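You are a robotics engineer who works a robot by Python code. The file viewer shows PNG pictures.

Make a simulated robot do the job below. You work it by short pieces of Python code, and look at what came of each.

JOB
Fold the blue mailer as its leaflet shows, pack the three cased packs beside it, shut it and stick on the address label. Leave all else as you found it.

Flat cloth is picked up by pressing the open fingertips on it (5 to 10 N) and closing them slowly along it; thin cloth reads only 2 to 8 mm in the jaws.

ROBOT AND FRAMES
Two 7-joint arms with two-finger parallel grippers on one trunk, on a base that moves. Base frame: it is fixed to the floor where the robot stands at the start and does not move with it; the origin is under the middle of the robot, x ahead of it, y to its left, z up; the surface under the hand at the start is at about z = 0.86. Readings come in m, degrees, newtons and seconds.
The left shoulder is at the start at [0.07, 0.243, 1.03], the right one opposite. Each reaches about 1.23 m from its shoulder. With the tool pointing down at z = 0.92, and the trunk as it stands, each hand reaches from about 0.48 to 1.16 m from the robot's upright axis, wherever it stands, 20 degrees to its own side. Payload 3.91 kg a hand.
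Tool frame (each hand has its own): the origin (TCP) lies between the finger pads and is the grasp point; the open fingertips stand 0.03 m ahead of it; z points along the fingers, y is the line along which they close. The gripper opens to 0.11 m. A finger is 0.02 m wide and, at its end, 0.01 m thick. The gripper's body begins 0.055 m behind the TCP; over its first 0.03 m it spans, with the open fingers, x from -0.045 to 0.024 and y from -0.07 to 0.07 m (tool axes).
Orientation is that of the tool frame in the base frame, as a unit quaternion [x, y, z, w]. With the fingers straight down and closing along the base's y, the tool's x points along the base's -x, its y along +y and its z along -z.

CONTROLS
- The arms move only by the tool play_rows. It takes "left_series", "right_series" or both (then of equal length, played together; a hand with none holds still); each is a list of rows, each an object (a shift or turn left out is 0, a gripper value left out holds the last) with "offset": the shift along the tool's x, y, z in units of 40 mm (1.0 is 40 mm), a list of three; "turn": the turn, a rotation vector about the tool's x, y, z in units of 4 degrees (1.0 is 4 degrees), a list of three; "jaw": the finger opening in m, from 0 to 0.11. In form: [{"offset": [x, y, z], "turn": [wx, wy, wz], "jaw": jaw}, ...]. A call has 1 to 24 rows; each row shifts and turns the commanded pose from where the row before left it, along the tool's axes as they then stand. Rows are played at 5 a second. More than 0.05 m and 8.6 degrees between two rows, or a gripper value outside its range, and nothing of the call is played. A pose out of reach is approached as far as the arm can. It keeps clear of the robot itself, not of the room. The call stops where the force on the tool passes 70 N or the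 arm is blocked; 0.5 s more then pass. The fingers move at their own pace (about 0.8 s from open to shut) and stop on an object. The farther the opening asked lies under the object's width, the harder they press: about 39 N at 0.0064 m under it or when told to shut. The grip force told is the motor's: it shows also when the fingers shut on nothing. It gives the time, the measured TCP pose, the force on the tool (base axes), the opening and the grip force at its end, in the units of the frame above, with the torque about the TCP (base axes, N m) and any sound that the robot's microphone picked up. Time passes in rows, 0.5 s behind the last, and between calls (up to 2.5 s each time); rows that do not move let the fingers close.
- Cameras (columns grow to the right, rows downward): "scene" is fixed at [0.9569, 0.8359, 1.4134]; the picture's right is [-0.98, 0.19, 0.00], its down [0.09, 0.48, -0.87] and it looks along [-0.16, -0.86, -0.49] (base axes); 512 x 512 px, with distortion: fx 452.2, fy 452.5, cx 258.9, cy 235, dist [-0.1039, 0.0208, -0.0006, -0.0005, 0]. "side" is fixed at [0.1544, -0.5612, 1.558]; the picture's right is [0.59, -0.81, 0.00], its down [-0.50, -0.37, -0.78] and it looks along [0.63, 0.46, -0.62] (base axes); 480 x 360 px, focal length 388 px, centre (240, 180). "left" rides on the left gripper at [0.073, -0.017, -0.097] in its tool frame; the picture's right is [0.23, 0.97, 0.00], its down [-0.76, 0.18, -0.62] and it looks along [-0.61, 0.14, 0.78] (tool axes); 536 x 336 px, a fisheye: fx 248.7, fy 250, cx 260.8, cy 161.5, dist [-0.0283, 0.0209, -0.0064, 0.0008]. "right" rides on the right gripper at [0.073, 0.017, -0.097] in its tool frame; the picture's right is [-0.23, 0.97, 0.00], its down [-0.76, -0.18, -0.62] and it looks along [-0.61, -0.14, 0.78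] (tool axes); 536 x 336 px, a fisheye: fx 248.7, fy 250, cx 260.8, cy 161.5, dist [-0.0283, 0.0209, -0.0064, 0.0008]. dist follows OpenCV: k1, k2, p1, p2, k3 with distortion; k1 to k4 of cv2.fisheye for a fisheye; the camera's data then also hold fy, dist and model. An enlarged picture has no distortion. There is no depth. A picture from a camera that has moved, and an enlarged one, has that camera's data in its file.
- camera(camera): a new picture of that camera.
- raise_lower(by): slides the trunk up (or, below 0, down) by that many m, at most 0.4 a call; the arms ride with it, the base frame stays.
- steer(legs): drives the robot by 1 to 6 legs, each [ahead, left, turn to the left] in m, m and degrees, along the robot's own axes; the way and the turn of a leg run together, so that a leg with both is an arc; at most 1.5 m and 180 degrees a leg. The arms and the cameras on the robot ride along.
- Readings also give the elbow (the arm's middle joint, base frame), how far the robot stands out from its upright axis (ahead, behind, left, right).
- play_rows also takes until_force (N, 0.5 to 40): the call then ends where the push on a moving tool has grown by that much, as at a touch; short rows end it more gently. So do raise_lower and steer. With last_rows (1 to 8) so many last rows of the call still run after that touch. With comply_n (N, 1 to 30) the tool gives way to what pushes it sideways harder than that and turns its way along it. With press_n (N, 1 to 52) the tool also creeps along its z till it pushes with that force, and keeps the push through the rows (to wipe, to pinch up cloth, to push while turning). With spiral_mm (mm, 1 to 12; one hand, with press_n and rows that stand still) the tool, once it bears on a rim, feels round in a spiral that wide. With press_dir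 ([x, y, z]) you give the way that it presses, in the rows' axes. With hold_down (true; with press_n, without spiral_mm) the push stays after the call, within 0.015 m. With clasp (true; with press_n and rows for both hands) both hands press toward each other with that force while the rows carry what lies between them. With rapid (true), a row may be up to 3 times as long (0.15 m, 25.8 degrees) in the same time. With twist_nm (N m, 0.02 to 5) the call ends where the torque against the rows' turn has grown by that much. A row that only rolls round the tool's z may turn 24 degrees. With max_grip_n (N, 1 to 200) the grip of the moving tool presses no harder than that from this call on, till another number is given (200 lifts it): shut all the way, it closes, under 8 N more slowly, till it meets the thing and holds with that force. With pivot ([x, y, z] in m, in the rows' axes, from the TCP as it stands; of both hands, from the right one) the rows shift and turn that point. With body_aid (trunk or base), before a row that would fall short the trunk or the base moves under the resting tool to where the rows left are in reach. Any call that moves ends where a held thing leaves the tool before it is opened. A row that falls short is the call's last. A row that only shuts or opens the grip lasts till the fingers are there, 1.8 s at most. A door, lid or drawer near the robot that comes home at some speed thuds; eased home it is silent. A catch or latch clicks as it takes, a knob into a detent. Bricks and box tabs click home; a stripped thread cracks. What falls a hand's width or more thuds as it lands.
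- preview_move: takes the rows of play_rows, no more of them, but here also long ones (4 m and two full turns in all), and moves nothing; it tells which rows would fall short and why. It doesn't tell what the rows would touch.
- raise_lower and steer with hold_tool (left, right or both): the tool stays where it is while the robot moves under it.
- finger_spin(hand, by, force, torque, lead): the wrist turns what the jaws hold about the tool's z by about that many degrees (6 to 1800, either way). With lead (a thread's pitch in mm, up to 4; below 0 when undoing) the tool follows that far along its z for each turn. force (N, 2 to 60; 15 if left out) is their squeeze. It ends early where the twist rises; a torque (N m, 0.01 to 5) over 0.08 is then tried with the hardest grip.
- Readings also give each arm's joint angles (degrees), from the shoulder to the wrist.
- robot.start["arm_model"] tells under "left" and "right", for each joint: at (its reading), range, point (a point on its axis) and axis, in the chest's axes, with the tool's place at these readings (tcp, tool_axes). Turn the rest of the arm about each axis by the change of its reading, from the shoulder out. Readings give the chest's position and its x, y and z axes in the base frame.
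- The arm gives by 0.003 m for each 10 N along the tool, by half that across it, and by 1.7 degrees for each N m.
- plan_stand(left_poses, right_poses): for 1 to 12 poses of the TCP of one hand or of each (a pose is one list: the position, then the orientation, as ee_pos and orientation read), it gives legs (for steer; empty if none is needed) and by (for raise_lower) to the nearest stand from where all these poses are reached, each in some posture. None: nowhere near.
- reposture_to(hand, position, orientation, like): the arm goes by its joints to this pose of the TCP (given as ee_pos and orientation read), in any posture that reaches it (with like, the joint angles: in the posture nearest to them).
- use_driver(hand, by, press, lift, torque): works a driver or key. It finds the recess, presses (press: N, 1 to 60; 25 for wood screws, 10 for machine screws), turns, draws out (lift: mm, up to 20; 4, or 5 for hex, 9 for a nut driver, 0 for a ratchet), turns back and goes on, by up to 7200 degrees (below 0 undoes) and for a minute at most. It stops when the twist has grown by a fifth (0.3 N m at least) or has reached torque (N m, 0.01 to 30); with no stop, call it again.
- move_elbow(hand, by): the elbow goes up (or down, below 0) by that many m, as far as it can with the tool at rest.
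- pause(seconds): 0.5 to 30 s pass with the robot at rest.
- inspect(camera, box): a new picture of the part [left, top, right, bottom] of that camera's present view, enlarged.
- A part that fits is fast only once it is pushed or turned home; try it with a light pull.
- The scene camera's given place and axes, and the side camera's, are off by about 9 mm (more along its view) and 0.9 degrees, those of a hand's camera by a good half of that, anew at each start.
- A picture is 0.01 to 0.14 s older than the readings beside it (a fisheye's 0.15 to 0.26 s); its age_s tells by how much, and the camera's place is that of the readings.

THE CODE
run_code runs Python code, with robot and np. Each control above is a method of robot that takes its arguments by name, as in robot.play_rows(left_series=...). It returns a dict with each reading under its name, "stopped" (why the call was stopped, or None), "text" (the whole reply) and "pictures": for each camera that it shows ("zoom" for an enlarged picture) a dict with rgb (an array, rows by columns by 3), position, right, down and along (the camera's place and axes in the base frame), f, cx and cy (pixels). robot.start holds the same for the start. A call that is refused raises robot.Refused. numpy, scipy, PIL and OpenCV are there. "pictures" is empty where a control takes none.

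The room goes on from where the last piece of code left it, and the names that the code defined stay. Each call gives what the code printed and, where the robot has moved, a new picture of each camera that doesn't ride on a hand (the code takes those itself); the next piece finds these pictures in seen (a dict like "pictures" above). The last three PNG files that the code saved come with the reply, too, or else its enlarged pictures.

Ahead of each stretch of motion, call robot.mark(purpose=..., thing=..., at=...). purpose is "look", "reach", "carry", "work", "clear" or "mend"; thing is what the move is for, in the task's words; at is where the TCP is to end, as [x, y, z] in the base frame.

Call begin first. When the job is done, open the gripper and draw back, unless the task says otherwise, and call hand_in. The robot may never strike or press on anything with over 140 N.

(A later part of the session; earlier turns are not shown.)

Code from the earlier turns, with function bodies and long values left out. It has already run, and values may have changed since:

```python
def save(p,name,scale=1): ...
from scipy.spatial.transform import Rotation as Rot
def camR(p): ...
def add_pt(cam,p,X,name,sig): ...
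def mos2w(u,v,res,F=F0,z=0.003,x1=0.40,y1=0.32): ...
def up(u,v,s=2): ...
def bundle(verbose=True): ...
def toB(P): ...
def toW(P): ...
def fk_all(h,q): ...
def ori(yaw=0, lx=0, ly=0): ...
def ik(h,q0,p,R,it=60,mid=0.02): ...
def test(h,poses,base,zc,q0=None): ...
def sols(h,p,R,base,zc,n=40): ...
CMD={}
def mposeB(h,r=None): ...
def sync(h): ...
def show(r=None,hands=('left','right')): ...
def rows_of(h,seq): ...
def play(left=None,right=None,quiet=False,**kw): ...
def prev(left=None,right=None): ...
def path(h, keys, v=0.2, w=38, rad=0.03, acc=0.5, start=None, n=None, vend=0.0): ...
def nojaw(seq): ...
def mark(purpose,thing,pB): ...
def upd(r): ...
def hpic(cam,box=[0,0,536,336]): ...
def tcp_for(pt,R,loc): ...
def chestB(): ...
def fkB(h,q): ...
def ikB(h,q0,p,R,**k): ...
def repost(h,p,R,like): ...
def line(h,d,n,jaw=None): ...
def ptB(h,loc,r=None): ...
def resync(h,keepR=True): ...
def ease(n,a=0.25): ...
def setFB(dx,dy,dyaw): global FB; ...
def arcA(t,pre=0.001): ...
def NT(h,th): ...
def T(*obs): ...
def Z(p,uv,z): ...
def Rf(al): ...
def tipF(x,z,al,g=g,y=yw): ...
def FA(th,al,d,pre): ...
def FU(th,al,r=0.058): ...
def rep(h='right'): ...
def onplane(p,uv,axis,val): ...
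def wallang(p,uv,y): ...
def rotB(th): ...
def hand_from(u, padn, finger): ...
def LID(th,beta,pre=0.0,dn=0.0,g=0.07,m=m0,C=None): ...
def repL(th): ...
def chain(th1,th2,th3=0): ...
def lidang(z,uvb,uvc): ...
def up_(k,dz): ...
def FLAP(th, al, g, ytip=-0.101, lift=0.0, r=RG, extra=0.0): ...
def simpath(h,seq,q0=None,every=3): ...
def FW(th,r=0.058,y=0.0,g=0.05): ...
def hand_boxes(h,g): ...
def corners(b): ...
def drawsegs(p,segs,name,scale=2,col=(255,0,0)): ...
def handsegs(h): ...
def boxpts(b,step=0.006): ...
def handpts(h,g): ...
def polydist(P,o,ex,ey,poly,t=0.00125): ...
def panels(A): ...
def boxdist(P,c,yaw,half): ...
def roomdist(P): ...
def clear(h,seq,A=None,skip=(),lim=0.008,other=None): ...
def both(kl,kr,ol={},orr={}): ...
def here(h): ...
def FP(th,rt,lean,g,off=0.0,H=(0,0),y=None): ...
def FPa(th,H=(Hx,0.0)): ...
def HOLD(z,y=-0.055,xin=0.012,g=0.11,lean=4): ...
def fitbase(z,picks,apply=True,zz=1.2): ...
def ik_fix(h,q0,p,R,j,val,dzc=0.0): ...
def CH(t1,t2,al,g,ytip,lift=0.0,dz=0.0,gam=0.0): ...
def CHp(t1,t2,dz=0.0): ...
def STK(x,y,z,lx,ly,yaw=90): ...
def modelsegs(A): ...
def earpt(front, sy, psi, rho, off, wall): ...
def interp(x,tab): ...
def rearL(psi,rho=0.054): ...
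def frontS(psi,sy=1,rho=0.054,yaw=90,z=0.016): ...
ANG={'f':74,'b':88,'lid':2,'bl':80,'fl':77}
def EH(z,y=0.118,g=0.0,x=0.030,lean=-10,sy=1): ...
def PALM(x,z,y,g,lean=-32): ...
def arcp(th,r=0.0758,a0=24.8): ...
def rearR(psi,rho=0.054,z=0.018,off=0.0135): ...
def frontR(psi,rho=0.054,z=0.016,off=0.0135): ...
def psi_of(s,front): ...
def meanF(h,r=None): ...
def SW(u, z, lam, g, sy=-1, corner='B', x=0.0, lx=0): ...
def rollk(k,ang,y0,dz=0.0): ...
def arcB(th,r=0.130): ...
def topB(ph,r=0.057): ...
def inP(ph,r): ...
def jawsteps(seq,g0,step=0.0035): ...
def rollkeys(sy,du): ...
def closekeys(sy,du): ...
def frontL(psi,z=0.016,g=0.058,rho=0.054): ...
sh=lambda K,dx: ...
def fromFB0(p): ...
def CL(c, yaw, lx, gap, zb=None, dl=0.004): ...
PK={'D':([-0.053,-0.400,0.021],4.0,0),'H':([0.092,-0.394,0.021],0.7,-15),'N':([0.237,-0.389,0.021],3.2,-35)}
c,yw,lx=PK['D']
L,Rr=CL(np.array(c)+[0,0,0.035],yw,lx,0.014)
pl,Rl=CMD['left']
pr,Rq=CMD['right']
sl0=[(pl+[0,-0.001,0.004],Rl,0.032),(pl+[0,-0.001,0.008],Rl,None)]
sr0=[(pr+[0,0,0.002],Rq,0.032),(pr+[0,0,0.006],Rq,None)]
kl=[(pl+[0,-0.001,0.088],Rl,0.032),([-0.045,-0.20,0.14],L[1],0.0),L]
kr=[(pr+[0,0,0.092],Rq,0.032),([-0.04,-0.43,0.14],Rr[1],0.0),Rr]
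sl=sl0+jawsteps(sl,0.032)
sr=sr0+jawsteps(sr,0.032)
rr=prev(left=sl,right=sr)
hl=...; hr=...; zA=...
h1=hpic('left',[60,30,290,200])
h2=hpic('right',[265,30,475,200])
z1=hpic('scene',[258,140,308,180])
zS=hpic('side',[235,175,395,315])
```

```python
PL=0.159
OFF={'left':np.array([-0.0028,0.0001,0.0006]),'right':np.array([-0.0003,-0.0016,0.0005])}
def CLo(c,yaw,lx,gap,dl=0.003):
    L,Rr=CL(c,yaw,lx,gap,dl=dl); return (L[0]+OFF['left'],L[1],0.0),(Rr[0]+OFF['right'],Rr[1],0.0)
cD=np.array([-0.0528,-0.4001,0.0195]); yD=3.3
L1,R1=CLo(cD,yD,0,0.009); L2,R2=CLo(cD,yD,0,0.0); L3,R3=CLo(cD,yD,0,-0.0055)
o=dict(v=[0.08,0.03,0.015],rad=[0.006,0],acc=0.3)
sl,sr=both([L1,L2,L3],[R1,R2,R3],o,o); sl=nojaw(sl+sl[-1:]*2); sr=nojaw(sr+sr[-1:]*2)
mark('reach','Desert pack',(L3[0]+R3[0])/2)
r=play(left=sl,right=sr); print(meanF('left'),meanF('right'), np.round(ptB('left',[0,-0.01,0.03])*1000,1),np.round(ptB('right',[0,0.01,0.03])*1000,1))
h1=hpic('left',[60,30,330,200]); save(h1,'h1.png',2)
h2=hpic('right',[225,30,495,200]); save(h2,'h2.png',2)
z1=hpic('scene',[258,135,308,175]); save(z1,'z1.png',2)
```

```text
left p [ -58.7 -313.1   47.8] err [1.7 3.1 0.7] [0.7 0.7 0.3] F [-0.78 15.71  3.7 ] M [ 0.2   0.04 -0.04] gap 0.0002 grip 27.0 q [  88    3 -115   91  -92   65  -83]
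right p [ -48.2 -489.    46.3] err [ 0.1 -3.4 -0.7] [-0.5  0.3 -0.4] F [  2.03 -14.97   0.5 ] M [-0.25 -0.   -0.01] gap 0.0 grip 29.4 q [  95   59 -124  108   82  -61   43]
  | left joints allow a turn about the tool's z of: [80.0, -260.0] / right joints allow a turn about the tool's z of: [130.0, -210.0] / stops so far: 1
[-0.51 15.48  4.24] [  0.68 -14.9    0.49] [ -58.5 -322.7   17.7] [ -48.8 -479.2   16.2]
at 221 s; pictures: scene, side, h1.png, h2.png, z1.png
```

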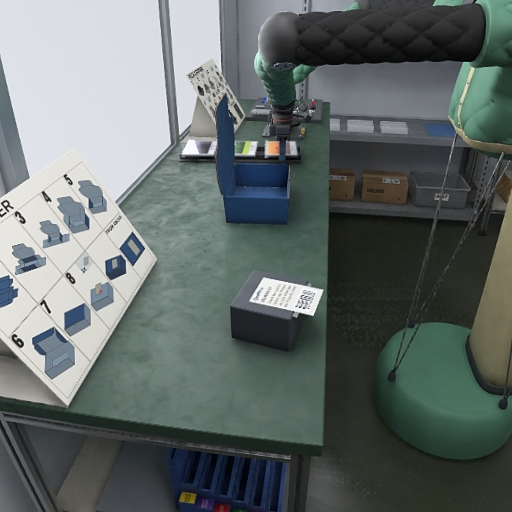

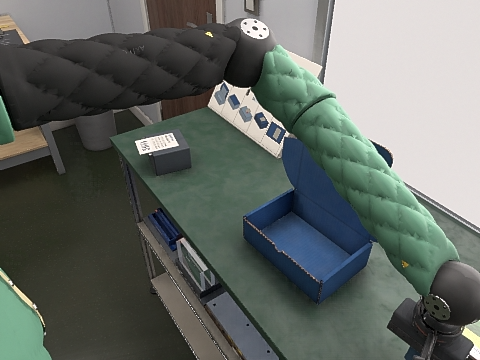

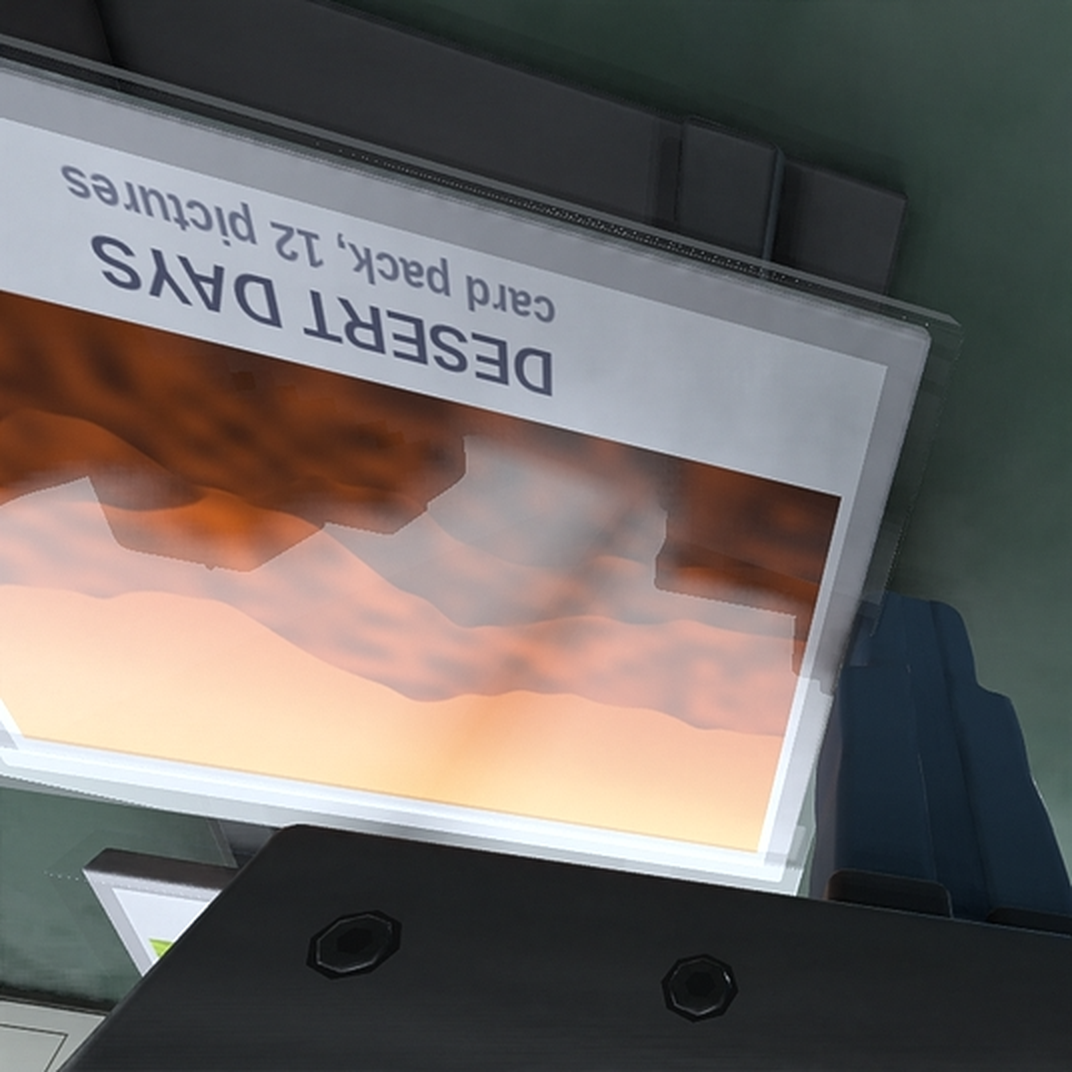

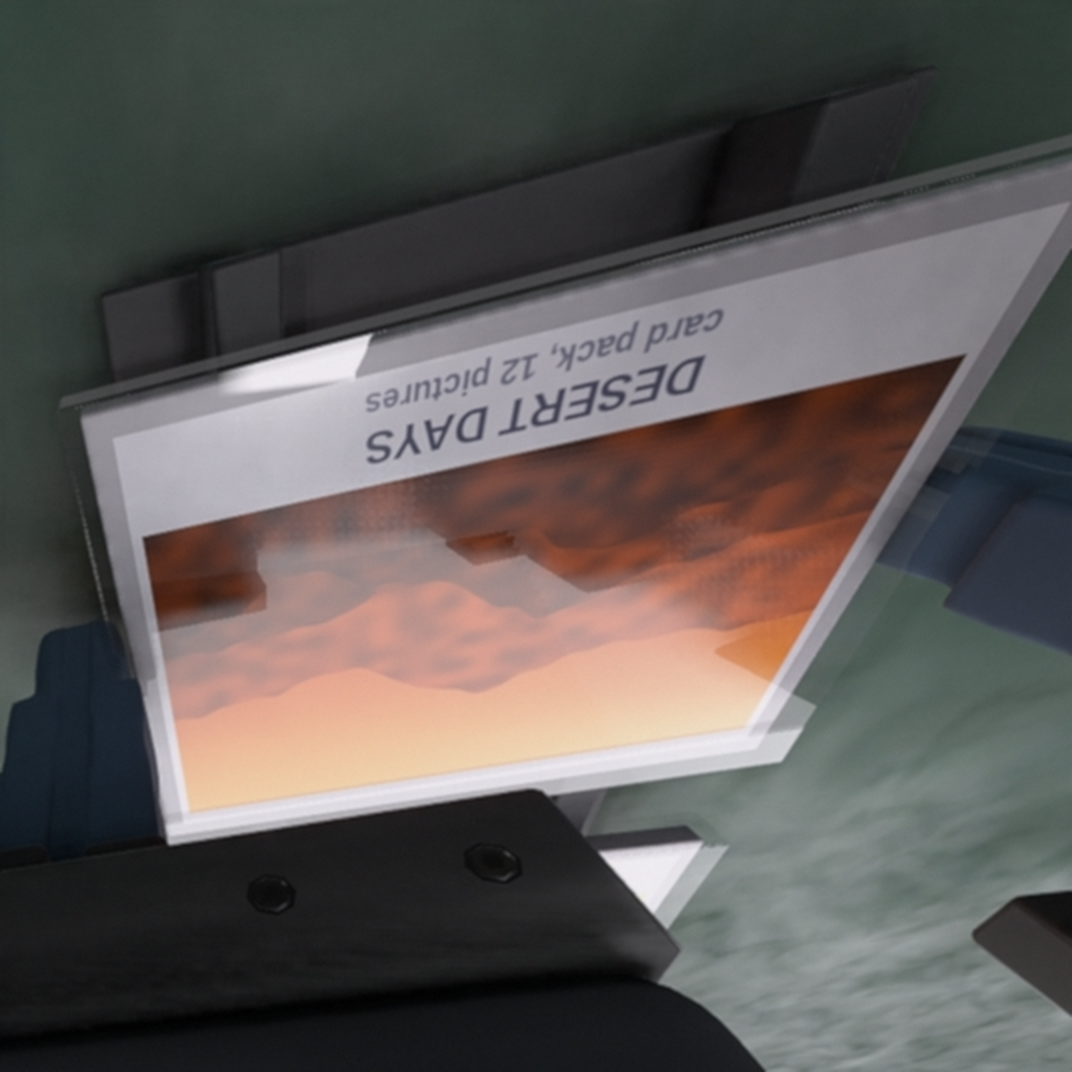

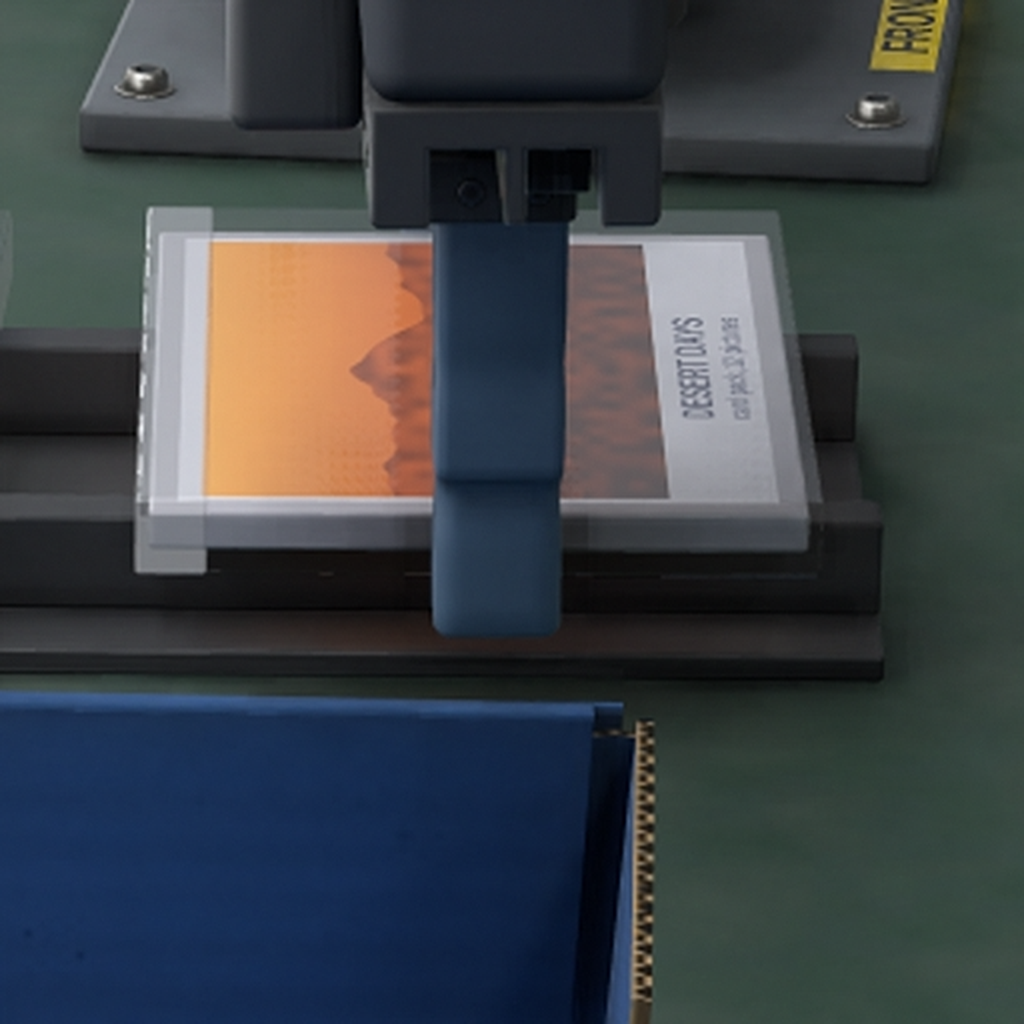

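```python
def carry(keys,lx,gap,v,rad,start,acc=0.5,dl=0.003):
    # keys, start: (centre, yaw); both hands ride on the pack's path
    Rz=lambda y:Rot.from_euler('z',y,degrees=True).as_matrix()
    P=path('left',[(np.array(c),Rz(y),0.0) for c,y in keys],v=v,rad=rad,acc=acc,start=(np.array(start[0]),Rz(start[1]),0.0))
    S=[CLo(p,np.degrees(np.arctan2(R[1,0],R[0,0])),lx,gap,dl) for p,R,_ in P]
    return nojaw([s[0] for s in S]),nojaw([s[1] for s in S])
sl,sr=carry([(cD+[0,0,0.022],yD)],0,-0.0055,0.05,0.01,(cD,yD),acc=0.3)
mark('carry','Desert pack',[0.012,0,0.03])
r=play(left=sl+sl[-1:]*2,right=sr+sr[-1:]*2); print(meanF('left'),meanF('right'), np.round(ptB('left',[0,-0.01,0.03])*1000,1),np.round(ptB('right',[0,0.01,0.03])*1000,1))
h2=hpic('right',[225,30,495,200]); save(h2,'h2.png',2)
z1=hpic('scene',[258,125,308,175]); save(z1,'z1.png',2)
```

```text
left p [ -58.2 -312.6   66.1] err [ 2.2  3.5 -3. ] [0.8 0.7 0.1] F [-1.72 15.36 -0.6 ] M [ 0.26  0.04 -0.06] gap 0.0002 grip 26.9 q [  89    4 -114   92  -92   66  -83]
right p [ -49.  -489.2   68.4] err [-0.8 -3.6 -0.6] [-0.5  0.3 -0.4] F [  1.11 -15.42  -0.2 ] M [-0.3  -0.04 -0.02] gap 0.0 grip 29.8 q [  96   60 -123  109   82  -63   43]
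  | left joints allow a turn about the tool's z of: [80.0, -260.0] / right joints allow a turn about the tool's z of: [130.0, -210.0] / stops so far: 1
[-1.59 16.37 -0.53] [  0.72 -16.05  -0.33] [ -58.  -322.2   36. ] [ -49.7 -479.5   38.3]
at 223 s; pictures: scene, side, h2.png, z1.png
```

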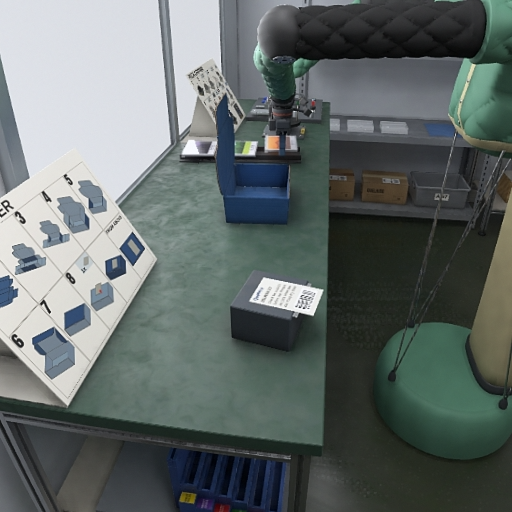

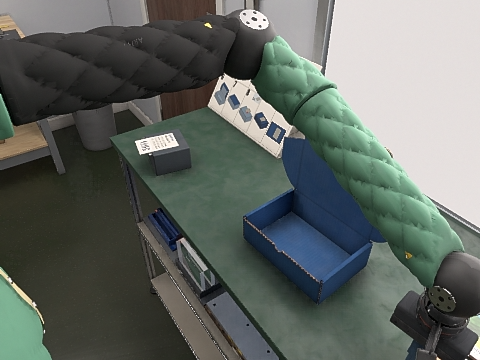

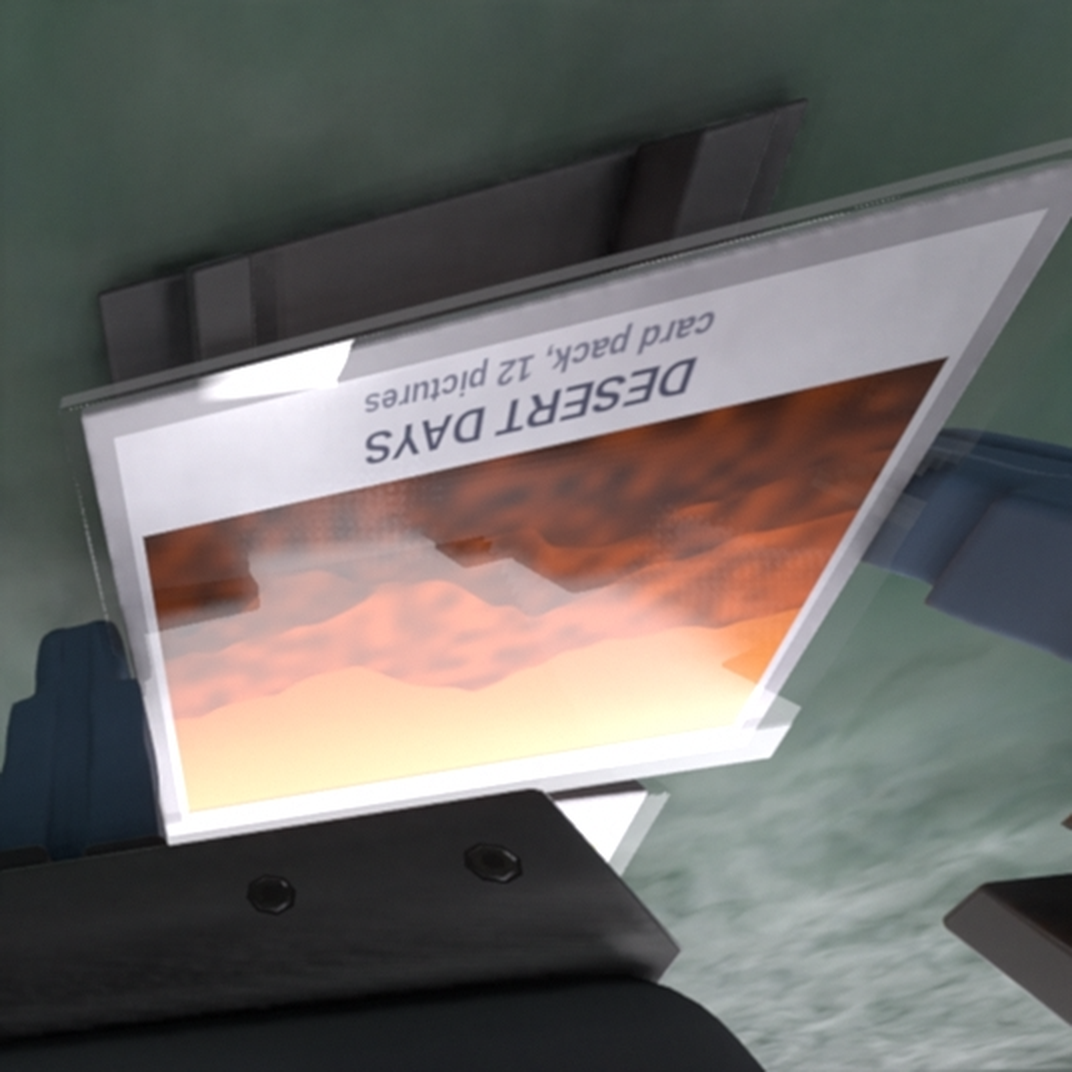

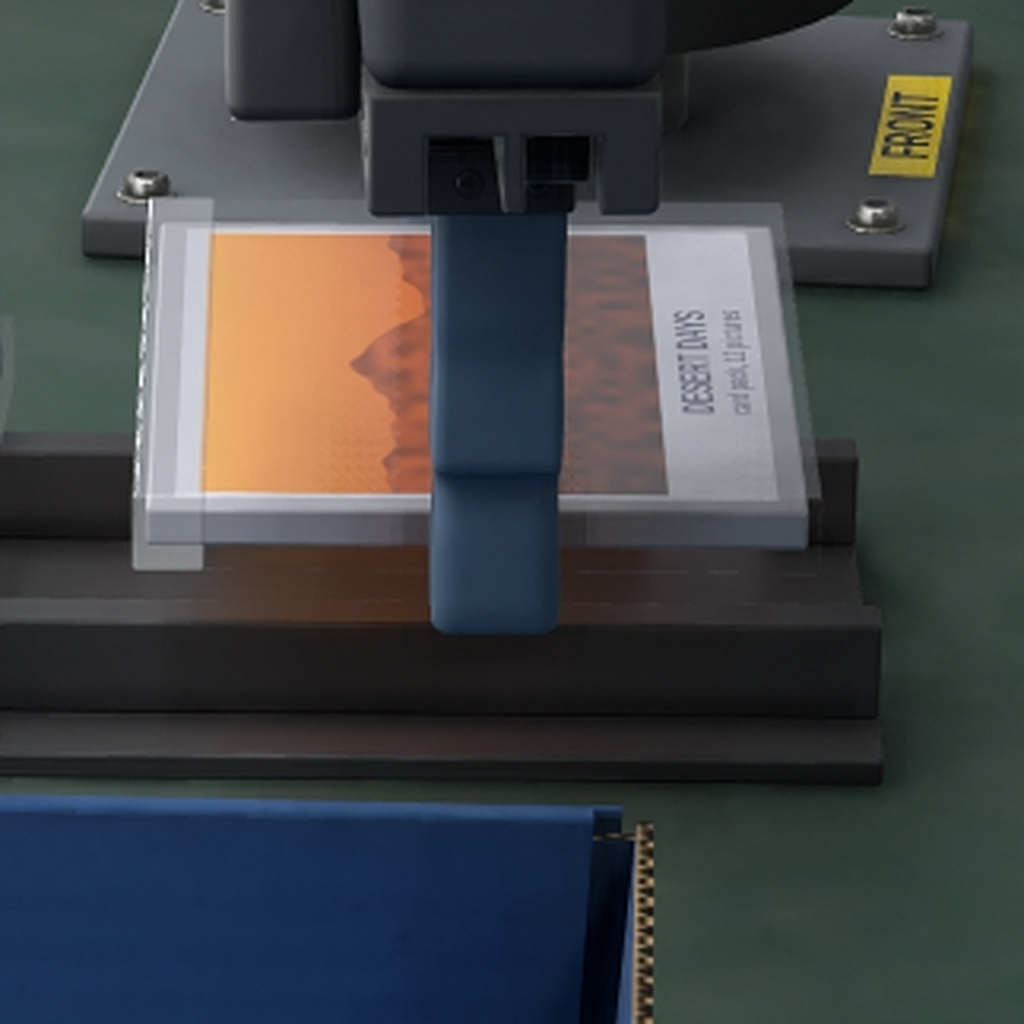

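```python
OFF['left']=np.array([-0.0025,0.0008,0.0022])
XB=0.013
keys=[([-0.048,-0.385,0.102],3.0),([XB-0.006,-0.14,0.104],0.3),([XB,0,0.102],0),([XB,0,0.014],0)]
sl,sr=carry(keys,0,-0.0052,[0.15,0.22,0.2,0.10],[0.04,0.06,0.018],(cD+[0,0,0.022],yD),acc=0.6)
print(len(sl)); clear('left',sl,ANG,skip=('D',),lim=0.015); clear('right',sr,ANG,skip=('D',),lim=0.015)
rr=prev(left=sl,right=sr)
if 'every row' in rr['text']:
    r=play(left=sl+sl[-1:]*2,right=sr+sr[-1:]*2); print(meanF('left'),meanF('right'), np.round(ptB('left',[0,-0.01,0.03])*1000,1),np.round(ptB('right',[0,0.01,0.03])*1000,1))
    hl=hpic('left'); save(hl,'hl.png',2); hr=hpic('right'); save(hr,'hr.png',2)
    zS=hpic('side',[235,175,395,315]); save(zS,'zS.png',2)
```

```text
19
clear left {'base/tip': (np.float64(11.6), 18), 'inl/fing': (np.float64(12.8), 18), 'table/tip': (np.float64(13.7), 18)}
clear right {'base/tip': (np.float64(9.9), 18), 'inr/fing': (np.float64(12.0), 17), 'table/tip': (np.float64(12.0), 18)}
preview: every row is in reach
left p [12.1 91.5 40.6] err [ 1.6  6.4 -2.6] [0.3 0.5 0.2] F [-0.7  12.22 -0.7 ] M [ 0.23 -0.09 -0.02] gap 0.0002 grip 26.7 q [  93   41 -123  108  -98   60 -108]
right p [ 11.8 -86.4  40.7] err [-0.9 -0.5 -0.8] [-0.5  0.4 -0.2] F [  0.36 -12.1   -0.7 ] M [-0.26  0.11 -0.01] gap 0.0 grip 30.8 q [  90   21 -117   98   85  -64   74]
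  | left joints allow a turn about the tool's z of: [60.0, -280.0] / right joints allow a turn about the tool's z of: [100.0, -240.0] / stops so far: 1
[-0.4  12.78 -0.91] [  0.39 -12.9   -0.34] [11.8 81.6 10.6] [ 11.6 -76.7  10.6]
at 227 s; pictures: scene, side, hl.png, hr.png, zS.png
```

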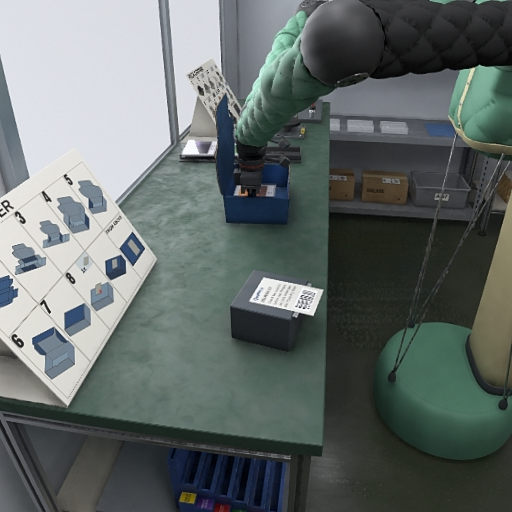

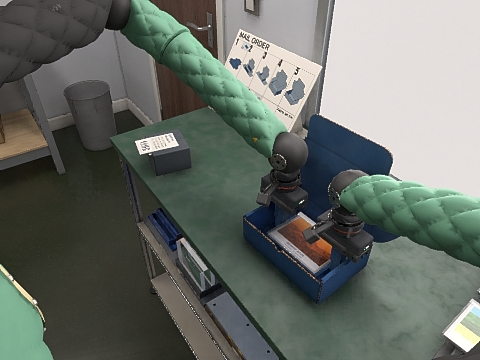

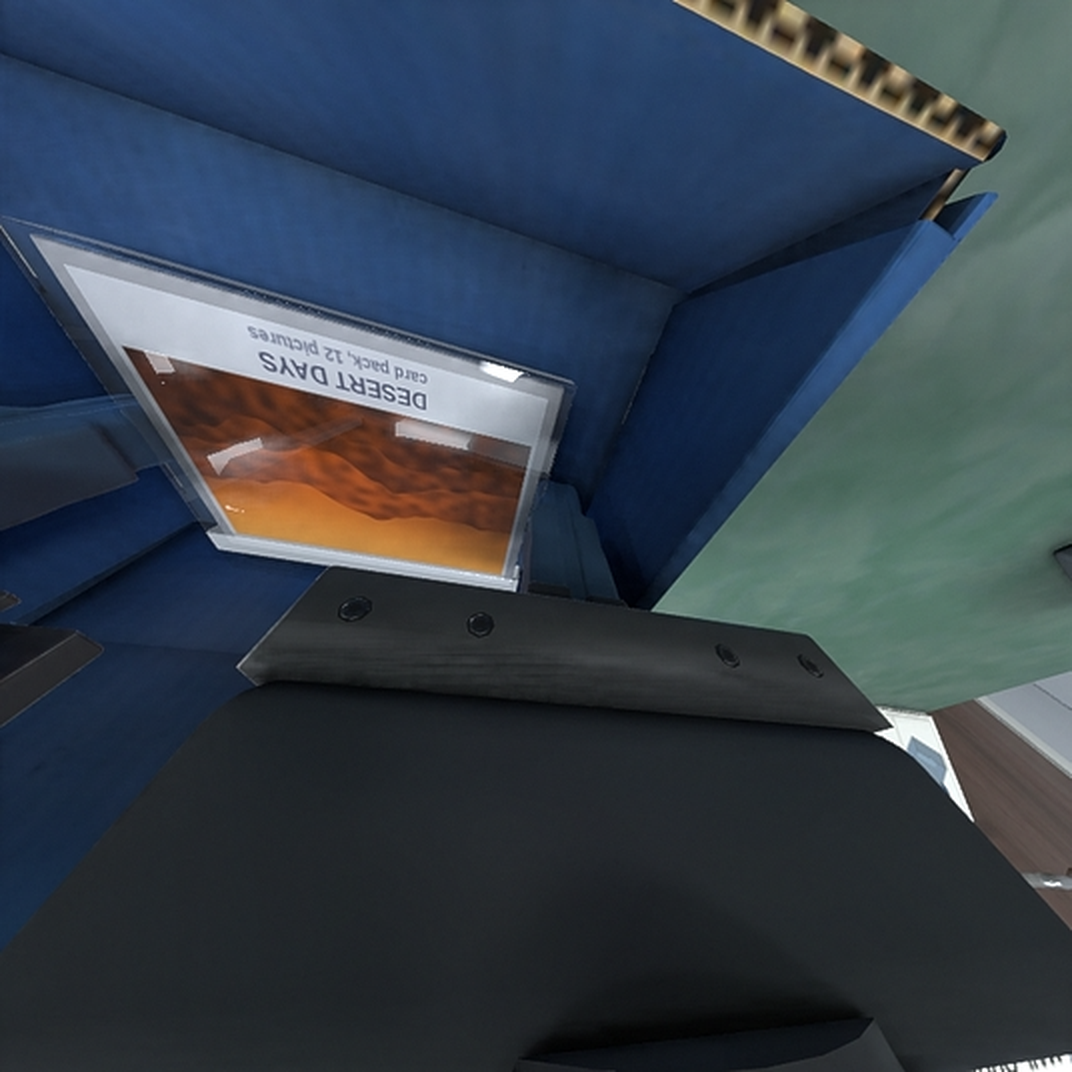

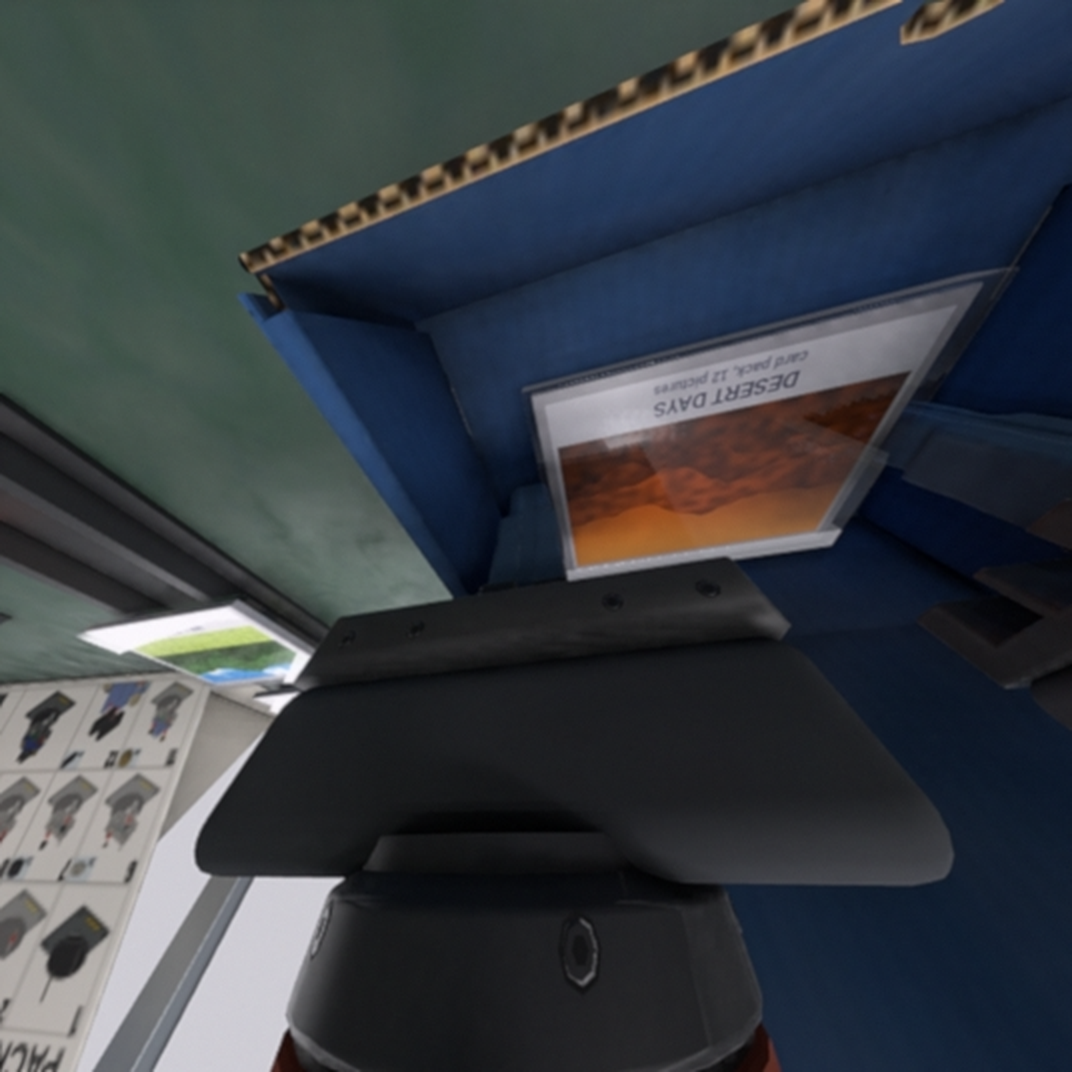

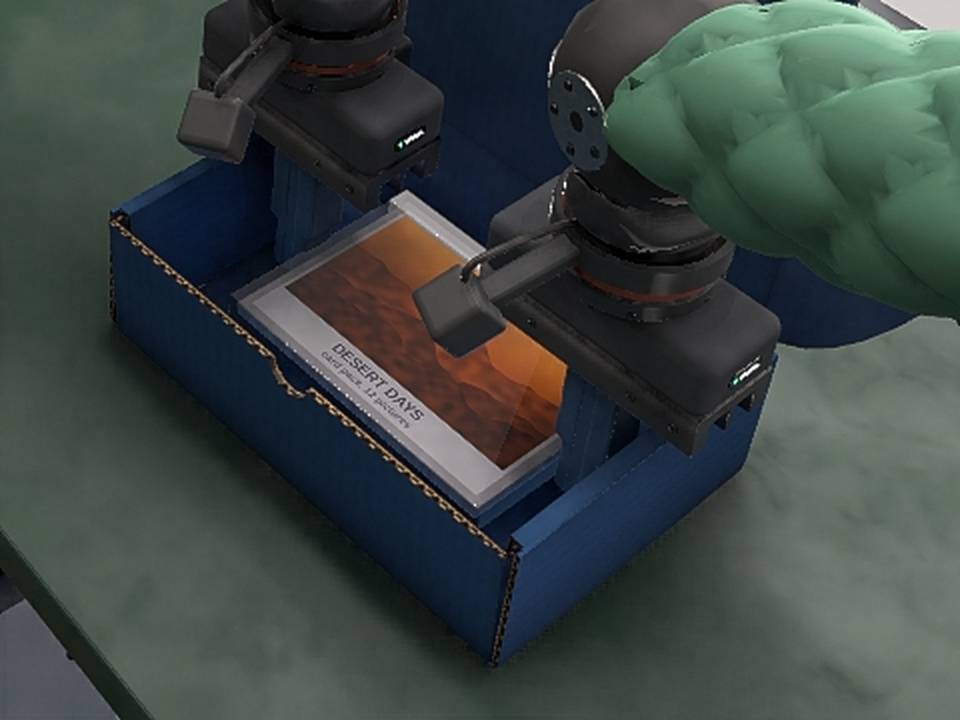

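```python
cB=np.array([0.016,-0.0015,0.0062])
L1,R1=CLo(cB,0,0,-0.005); L2,R2=CLo(cB,0,0,0.003)
o=dict(v=[0.025,0.02],rad=0,acc=0.3)
sl,sr=both([L1,L2],[R1,R2],o,o)
r=play(left=nojaw(sl),right=nojaw(sr)); print(np.round(ptB('left',[0,-0.01,0.03])*1000,1),np.round(ptB('right',[0,0.01,0.03])*1000,1))
zS=hpic('side',[235,175,395,315]); save(zS,'zS.png',1)
ok=abs(meanF('left')[1])<2.5 and abs(meanF('right')[1])<2.5
cH=np.array([0.094,-0.3945,0.0195]); yH=1.2
def go_next(c,yw,lx,lx0=0):
    Lu,Ru=CLo([cB[0]-0.002,cB[1],0.108],0,lx0,0.003); Lm,Rm=CLo([0.014,-0.30,0.108],yw/2,(lx+lx0)/2,0.008); Lh,Rh=CLo(np.array(c)+[0,0,0.035],yw,lx,0.012)
    o=dict(v=[0.14,0.26,0.18],rad=[0.018,0.06],acc=0.5)
    sl,sr=both([Lu,Lm,Lh],[Ru,Rm,Rh],o,o); return nojaw(sl),nojaw(sr)
sl,sr=go_next(cH,yH,0); print(len(sl))
clear('left',sl,ANG,skip=('D',),lim=0.015); clear('right',sr,ANG,skip=('D',),lim=0.015)
rr=prev(left=sl,right=sr)
if ok and 'every row' in rr['text']:
    mark('reach','Hill pack',(sl[-1][0]+sr[-1][0])/2)
    r=play(left=sl,right=sr); print(toB(r['left_elbow']),toB(r['right_elbow']))
    hl=hpic('left'); save(hl,'hl.png',2); hr=hpic('right'); save(hr,'hr.png',2)
```

```text
left p [14.4 90.4 34.4] err [ 0.9 -1.4 -1. ] [-0.3  0.4 -0. ] F [-0.39  0.31  0.2 ] M [ 0.02 -0.03  0.01] gap 0.0002 grip 27.3 q [  93   42 -123  107  -98   60 -108]
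right p [ 15.2 -95.   33.4] err [-0.5  0.6 -0.3] [-0.   0.1 -0. ] F [-0.05  0.61  0.5 ] M [-0.    0.01  0.01] gap 0.0 grip 30.6 q [  89   22 -117   98   84  -63   73]
  | left joints allow a turn about the tool's z of: [60.0, -280.0] / right joints allow a turn about the tool's z of: [100.0, -240.0] / stops so far: 1
[14.2 80.3  4.5] [ 15.1 -85.1   3.4]
16
clear left {'base/tip': (np.float64(8.8), 0), 'earbl/fing': (np.float64(10.0), 0), 'earbl/tip': (np.float64(15.0), 0), 'earfl/fing': (np.float64(14.1), 0), 'inl/brk': (np.float64(10.9), 0), 'inl/fing': (np.float64(6.1), 0), 'inl/tip': (np.float64(11.1), 0), 'outl/brk': (np.float64(14.9), 0), 'outl/fing': (np.float64(13.0), 0), 'table/tip': (np.float64(10.9), 0)}
clear right {'base/tip': (np.float64(7.4), 0), 'earbr/brk': (np.float64(12.6), 0), 'earbr/fing': (np.float64(6.1), 0), 'earbr/tip': (np.float64(11.1), 0), 'earfr/fing': (np.float64(13.5), 0), 'inr/brk': (np.float64(8.7), 0), 'inr/fing': (np.float64(2.3), 0), 'inr/tip': (np.float64(7.3), 0), 'outr/brk': (np.float64(11.2), 0), 'outr/fing': (np.float64(9.1), 0), 'outr/tip': (np.float64(14.1), 0), 'table/tip': (np.float64(9.5), 0)}
preview: every row is in reach
Traceback (most recent call last):
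  File "code131", line 19, in <module>
    r=play(left=sl,right=sr); print(toB(r['left_elbow']),toB(r['right_elbow']))
  File "code18", line 30, in play
    r=robot.play_rows(**a,**kw); ST['last']=r
Refused: row 6 steps farther than a row can; nothing moved
at 229 s; pictures: scene, side, zS.png
```

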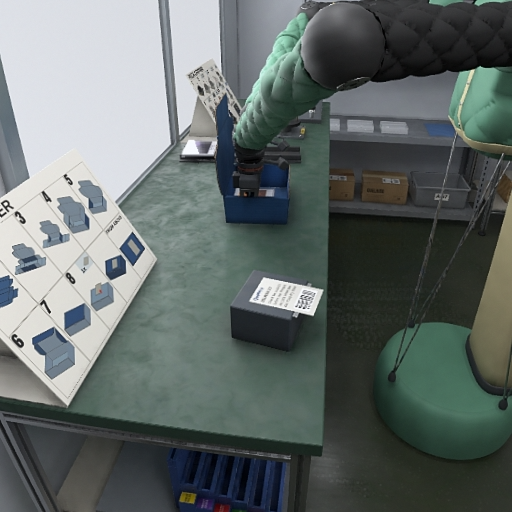

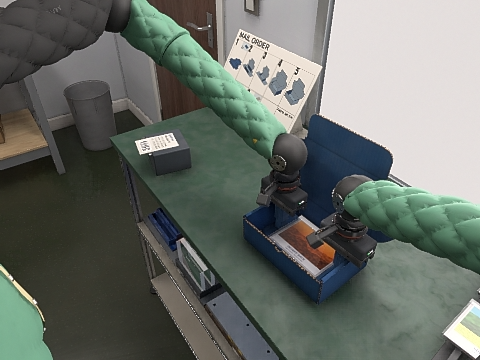

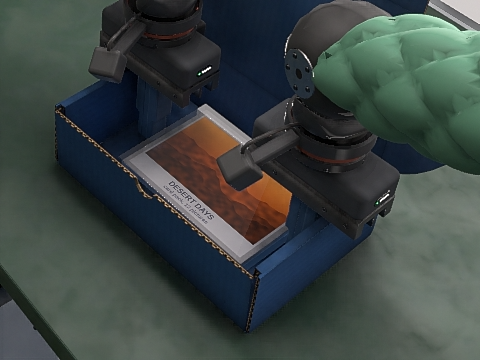

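```python
def go_next(c,yw,lx,lx0=0):
    Lu,Ru=CLo([cB[0]-0.002,0.001,0.108],0,lx0,0.003); Lm,Rm=CLo([0.014,-0.30,0.108],yw/2,(lx+lx0)/2,0.008); Lh,Rh=CLo(np.array(c)+[0,0,0.035],yw,lx,0.012)
    o=dict(v=[0.14,0.23,0.18],rad=[0.018,0.06],acc=0.5)
    sl,sr=both([Lu,Lm,Lh],[Ru,Rm,Rh],o,o); return nojaw(sl),nojaw(sr)
sl,sr=go_next(cH,yH,0)
r=play(left=sl,right=sr); print(toB(r['left_elbow']),toB(r['right_elbow']))
hl=hpic('left'); save(hl,'hl.png',2); hr=hpic('right'); save(hr,'hr.png',2)
zA=hpic('scene',[172,112,322,242]); save(zA,'zA.png',2)
```

```text
left p [  90.8 -293.4   82.4] err [ 1.4 -1.2 -1.3] [-0.1  0.5 -0.2] F [0.12 0.34 0.6 ] M [ 0.04  0.   -0.02] gap 0.0002 grip 27.0 q [  89    4 -112   75  -85   68 -104]
right p [  94.5 -496.3   80.4] err [-1.3  1.3 -1.6] [ 0.2  0.3 -0.1] F [0.36 0.2  0.6 ] M [0.01 0.02 0.04] gap 0.0 grip 30.8 q [  93   49 -118   89   93  -64   33]
  | left joints allow a turn about the tool's z of: [60.0, -280.0] / right joints allow a turn about the tool's z of: [140.0, -200.0] / stops so far: 1
[-0.07946246  0.14858011  0.4652    ] [-0.31364442 -0.71171525  0.4973    ]
at 234 s; pictures: scene, side, hl.png, hr.png, zA.png
```

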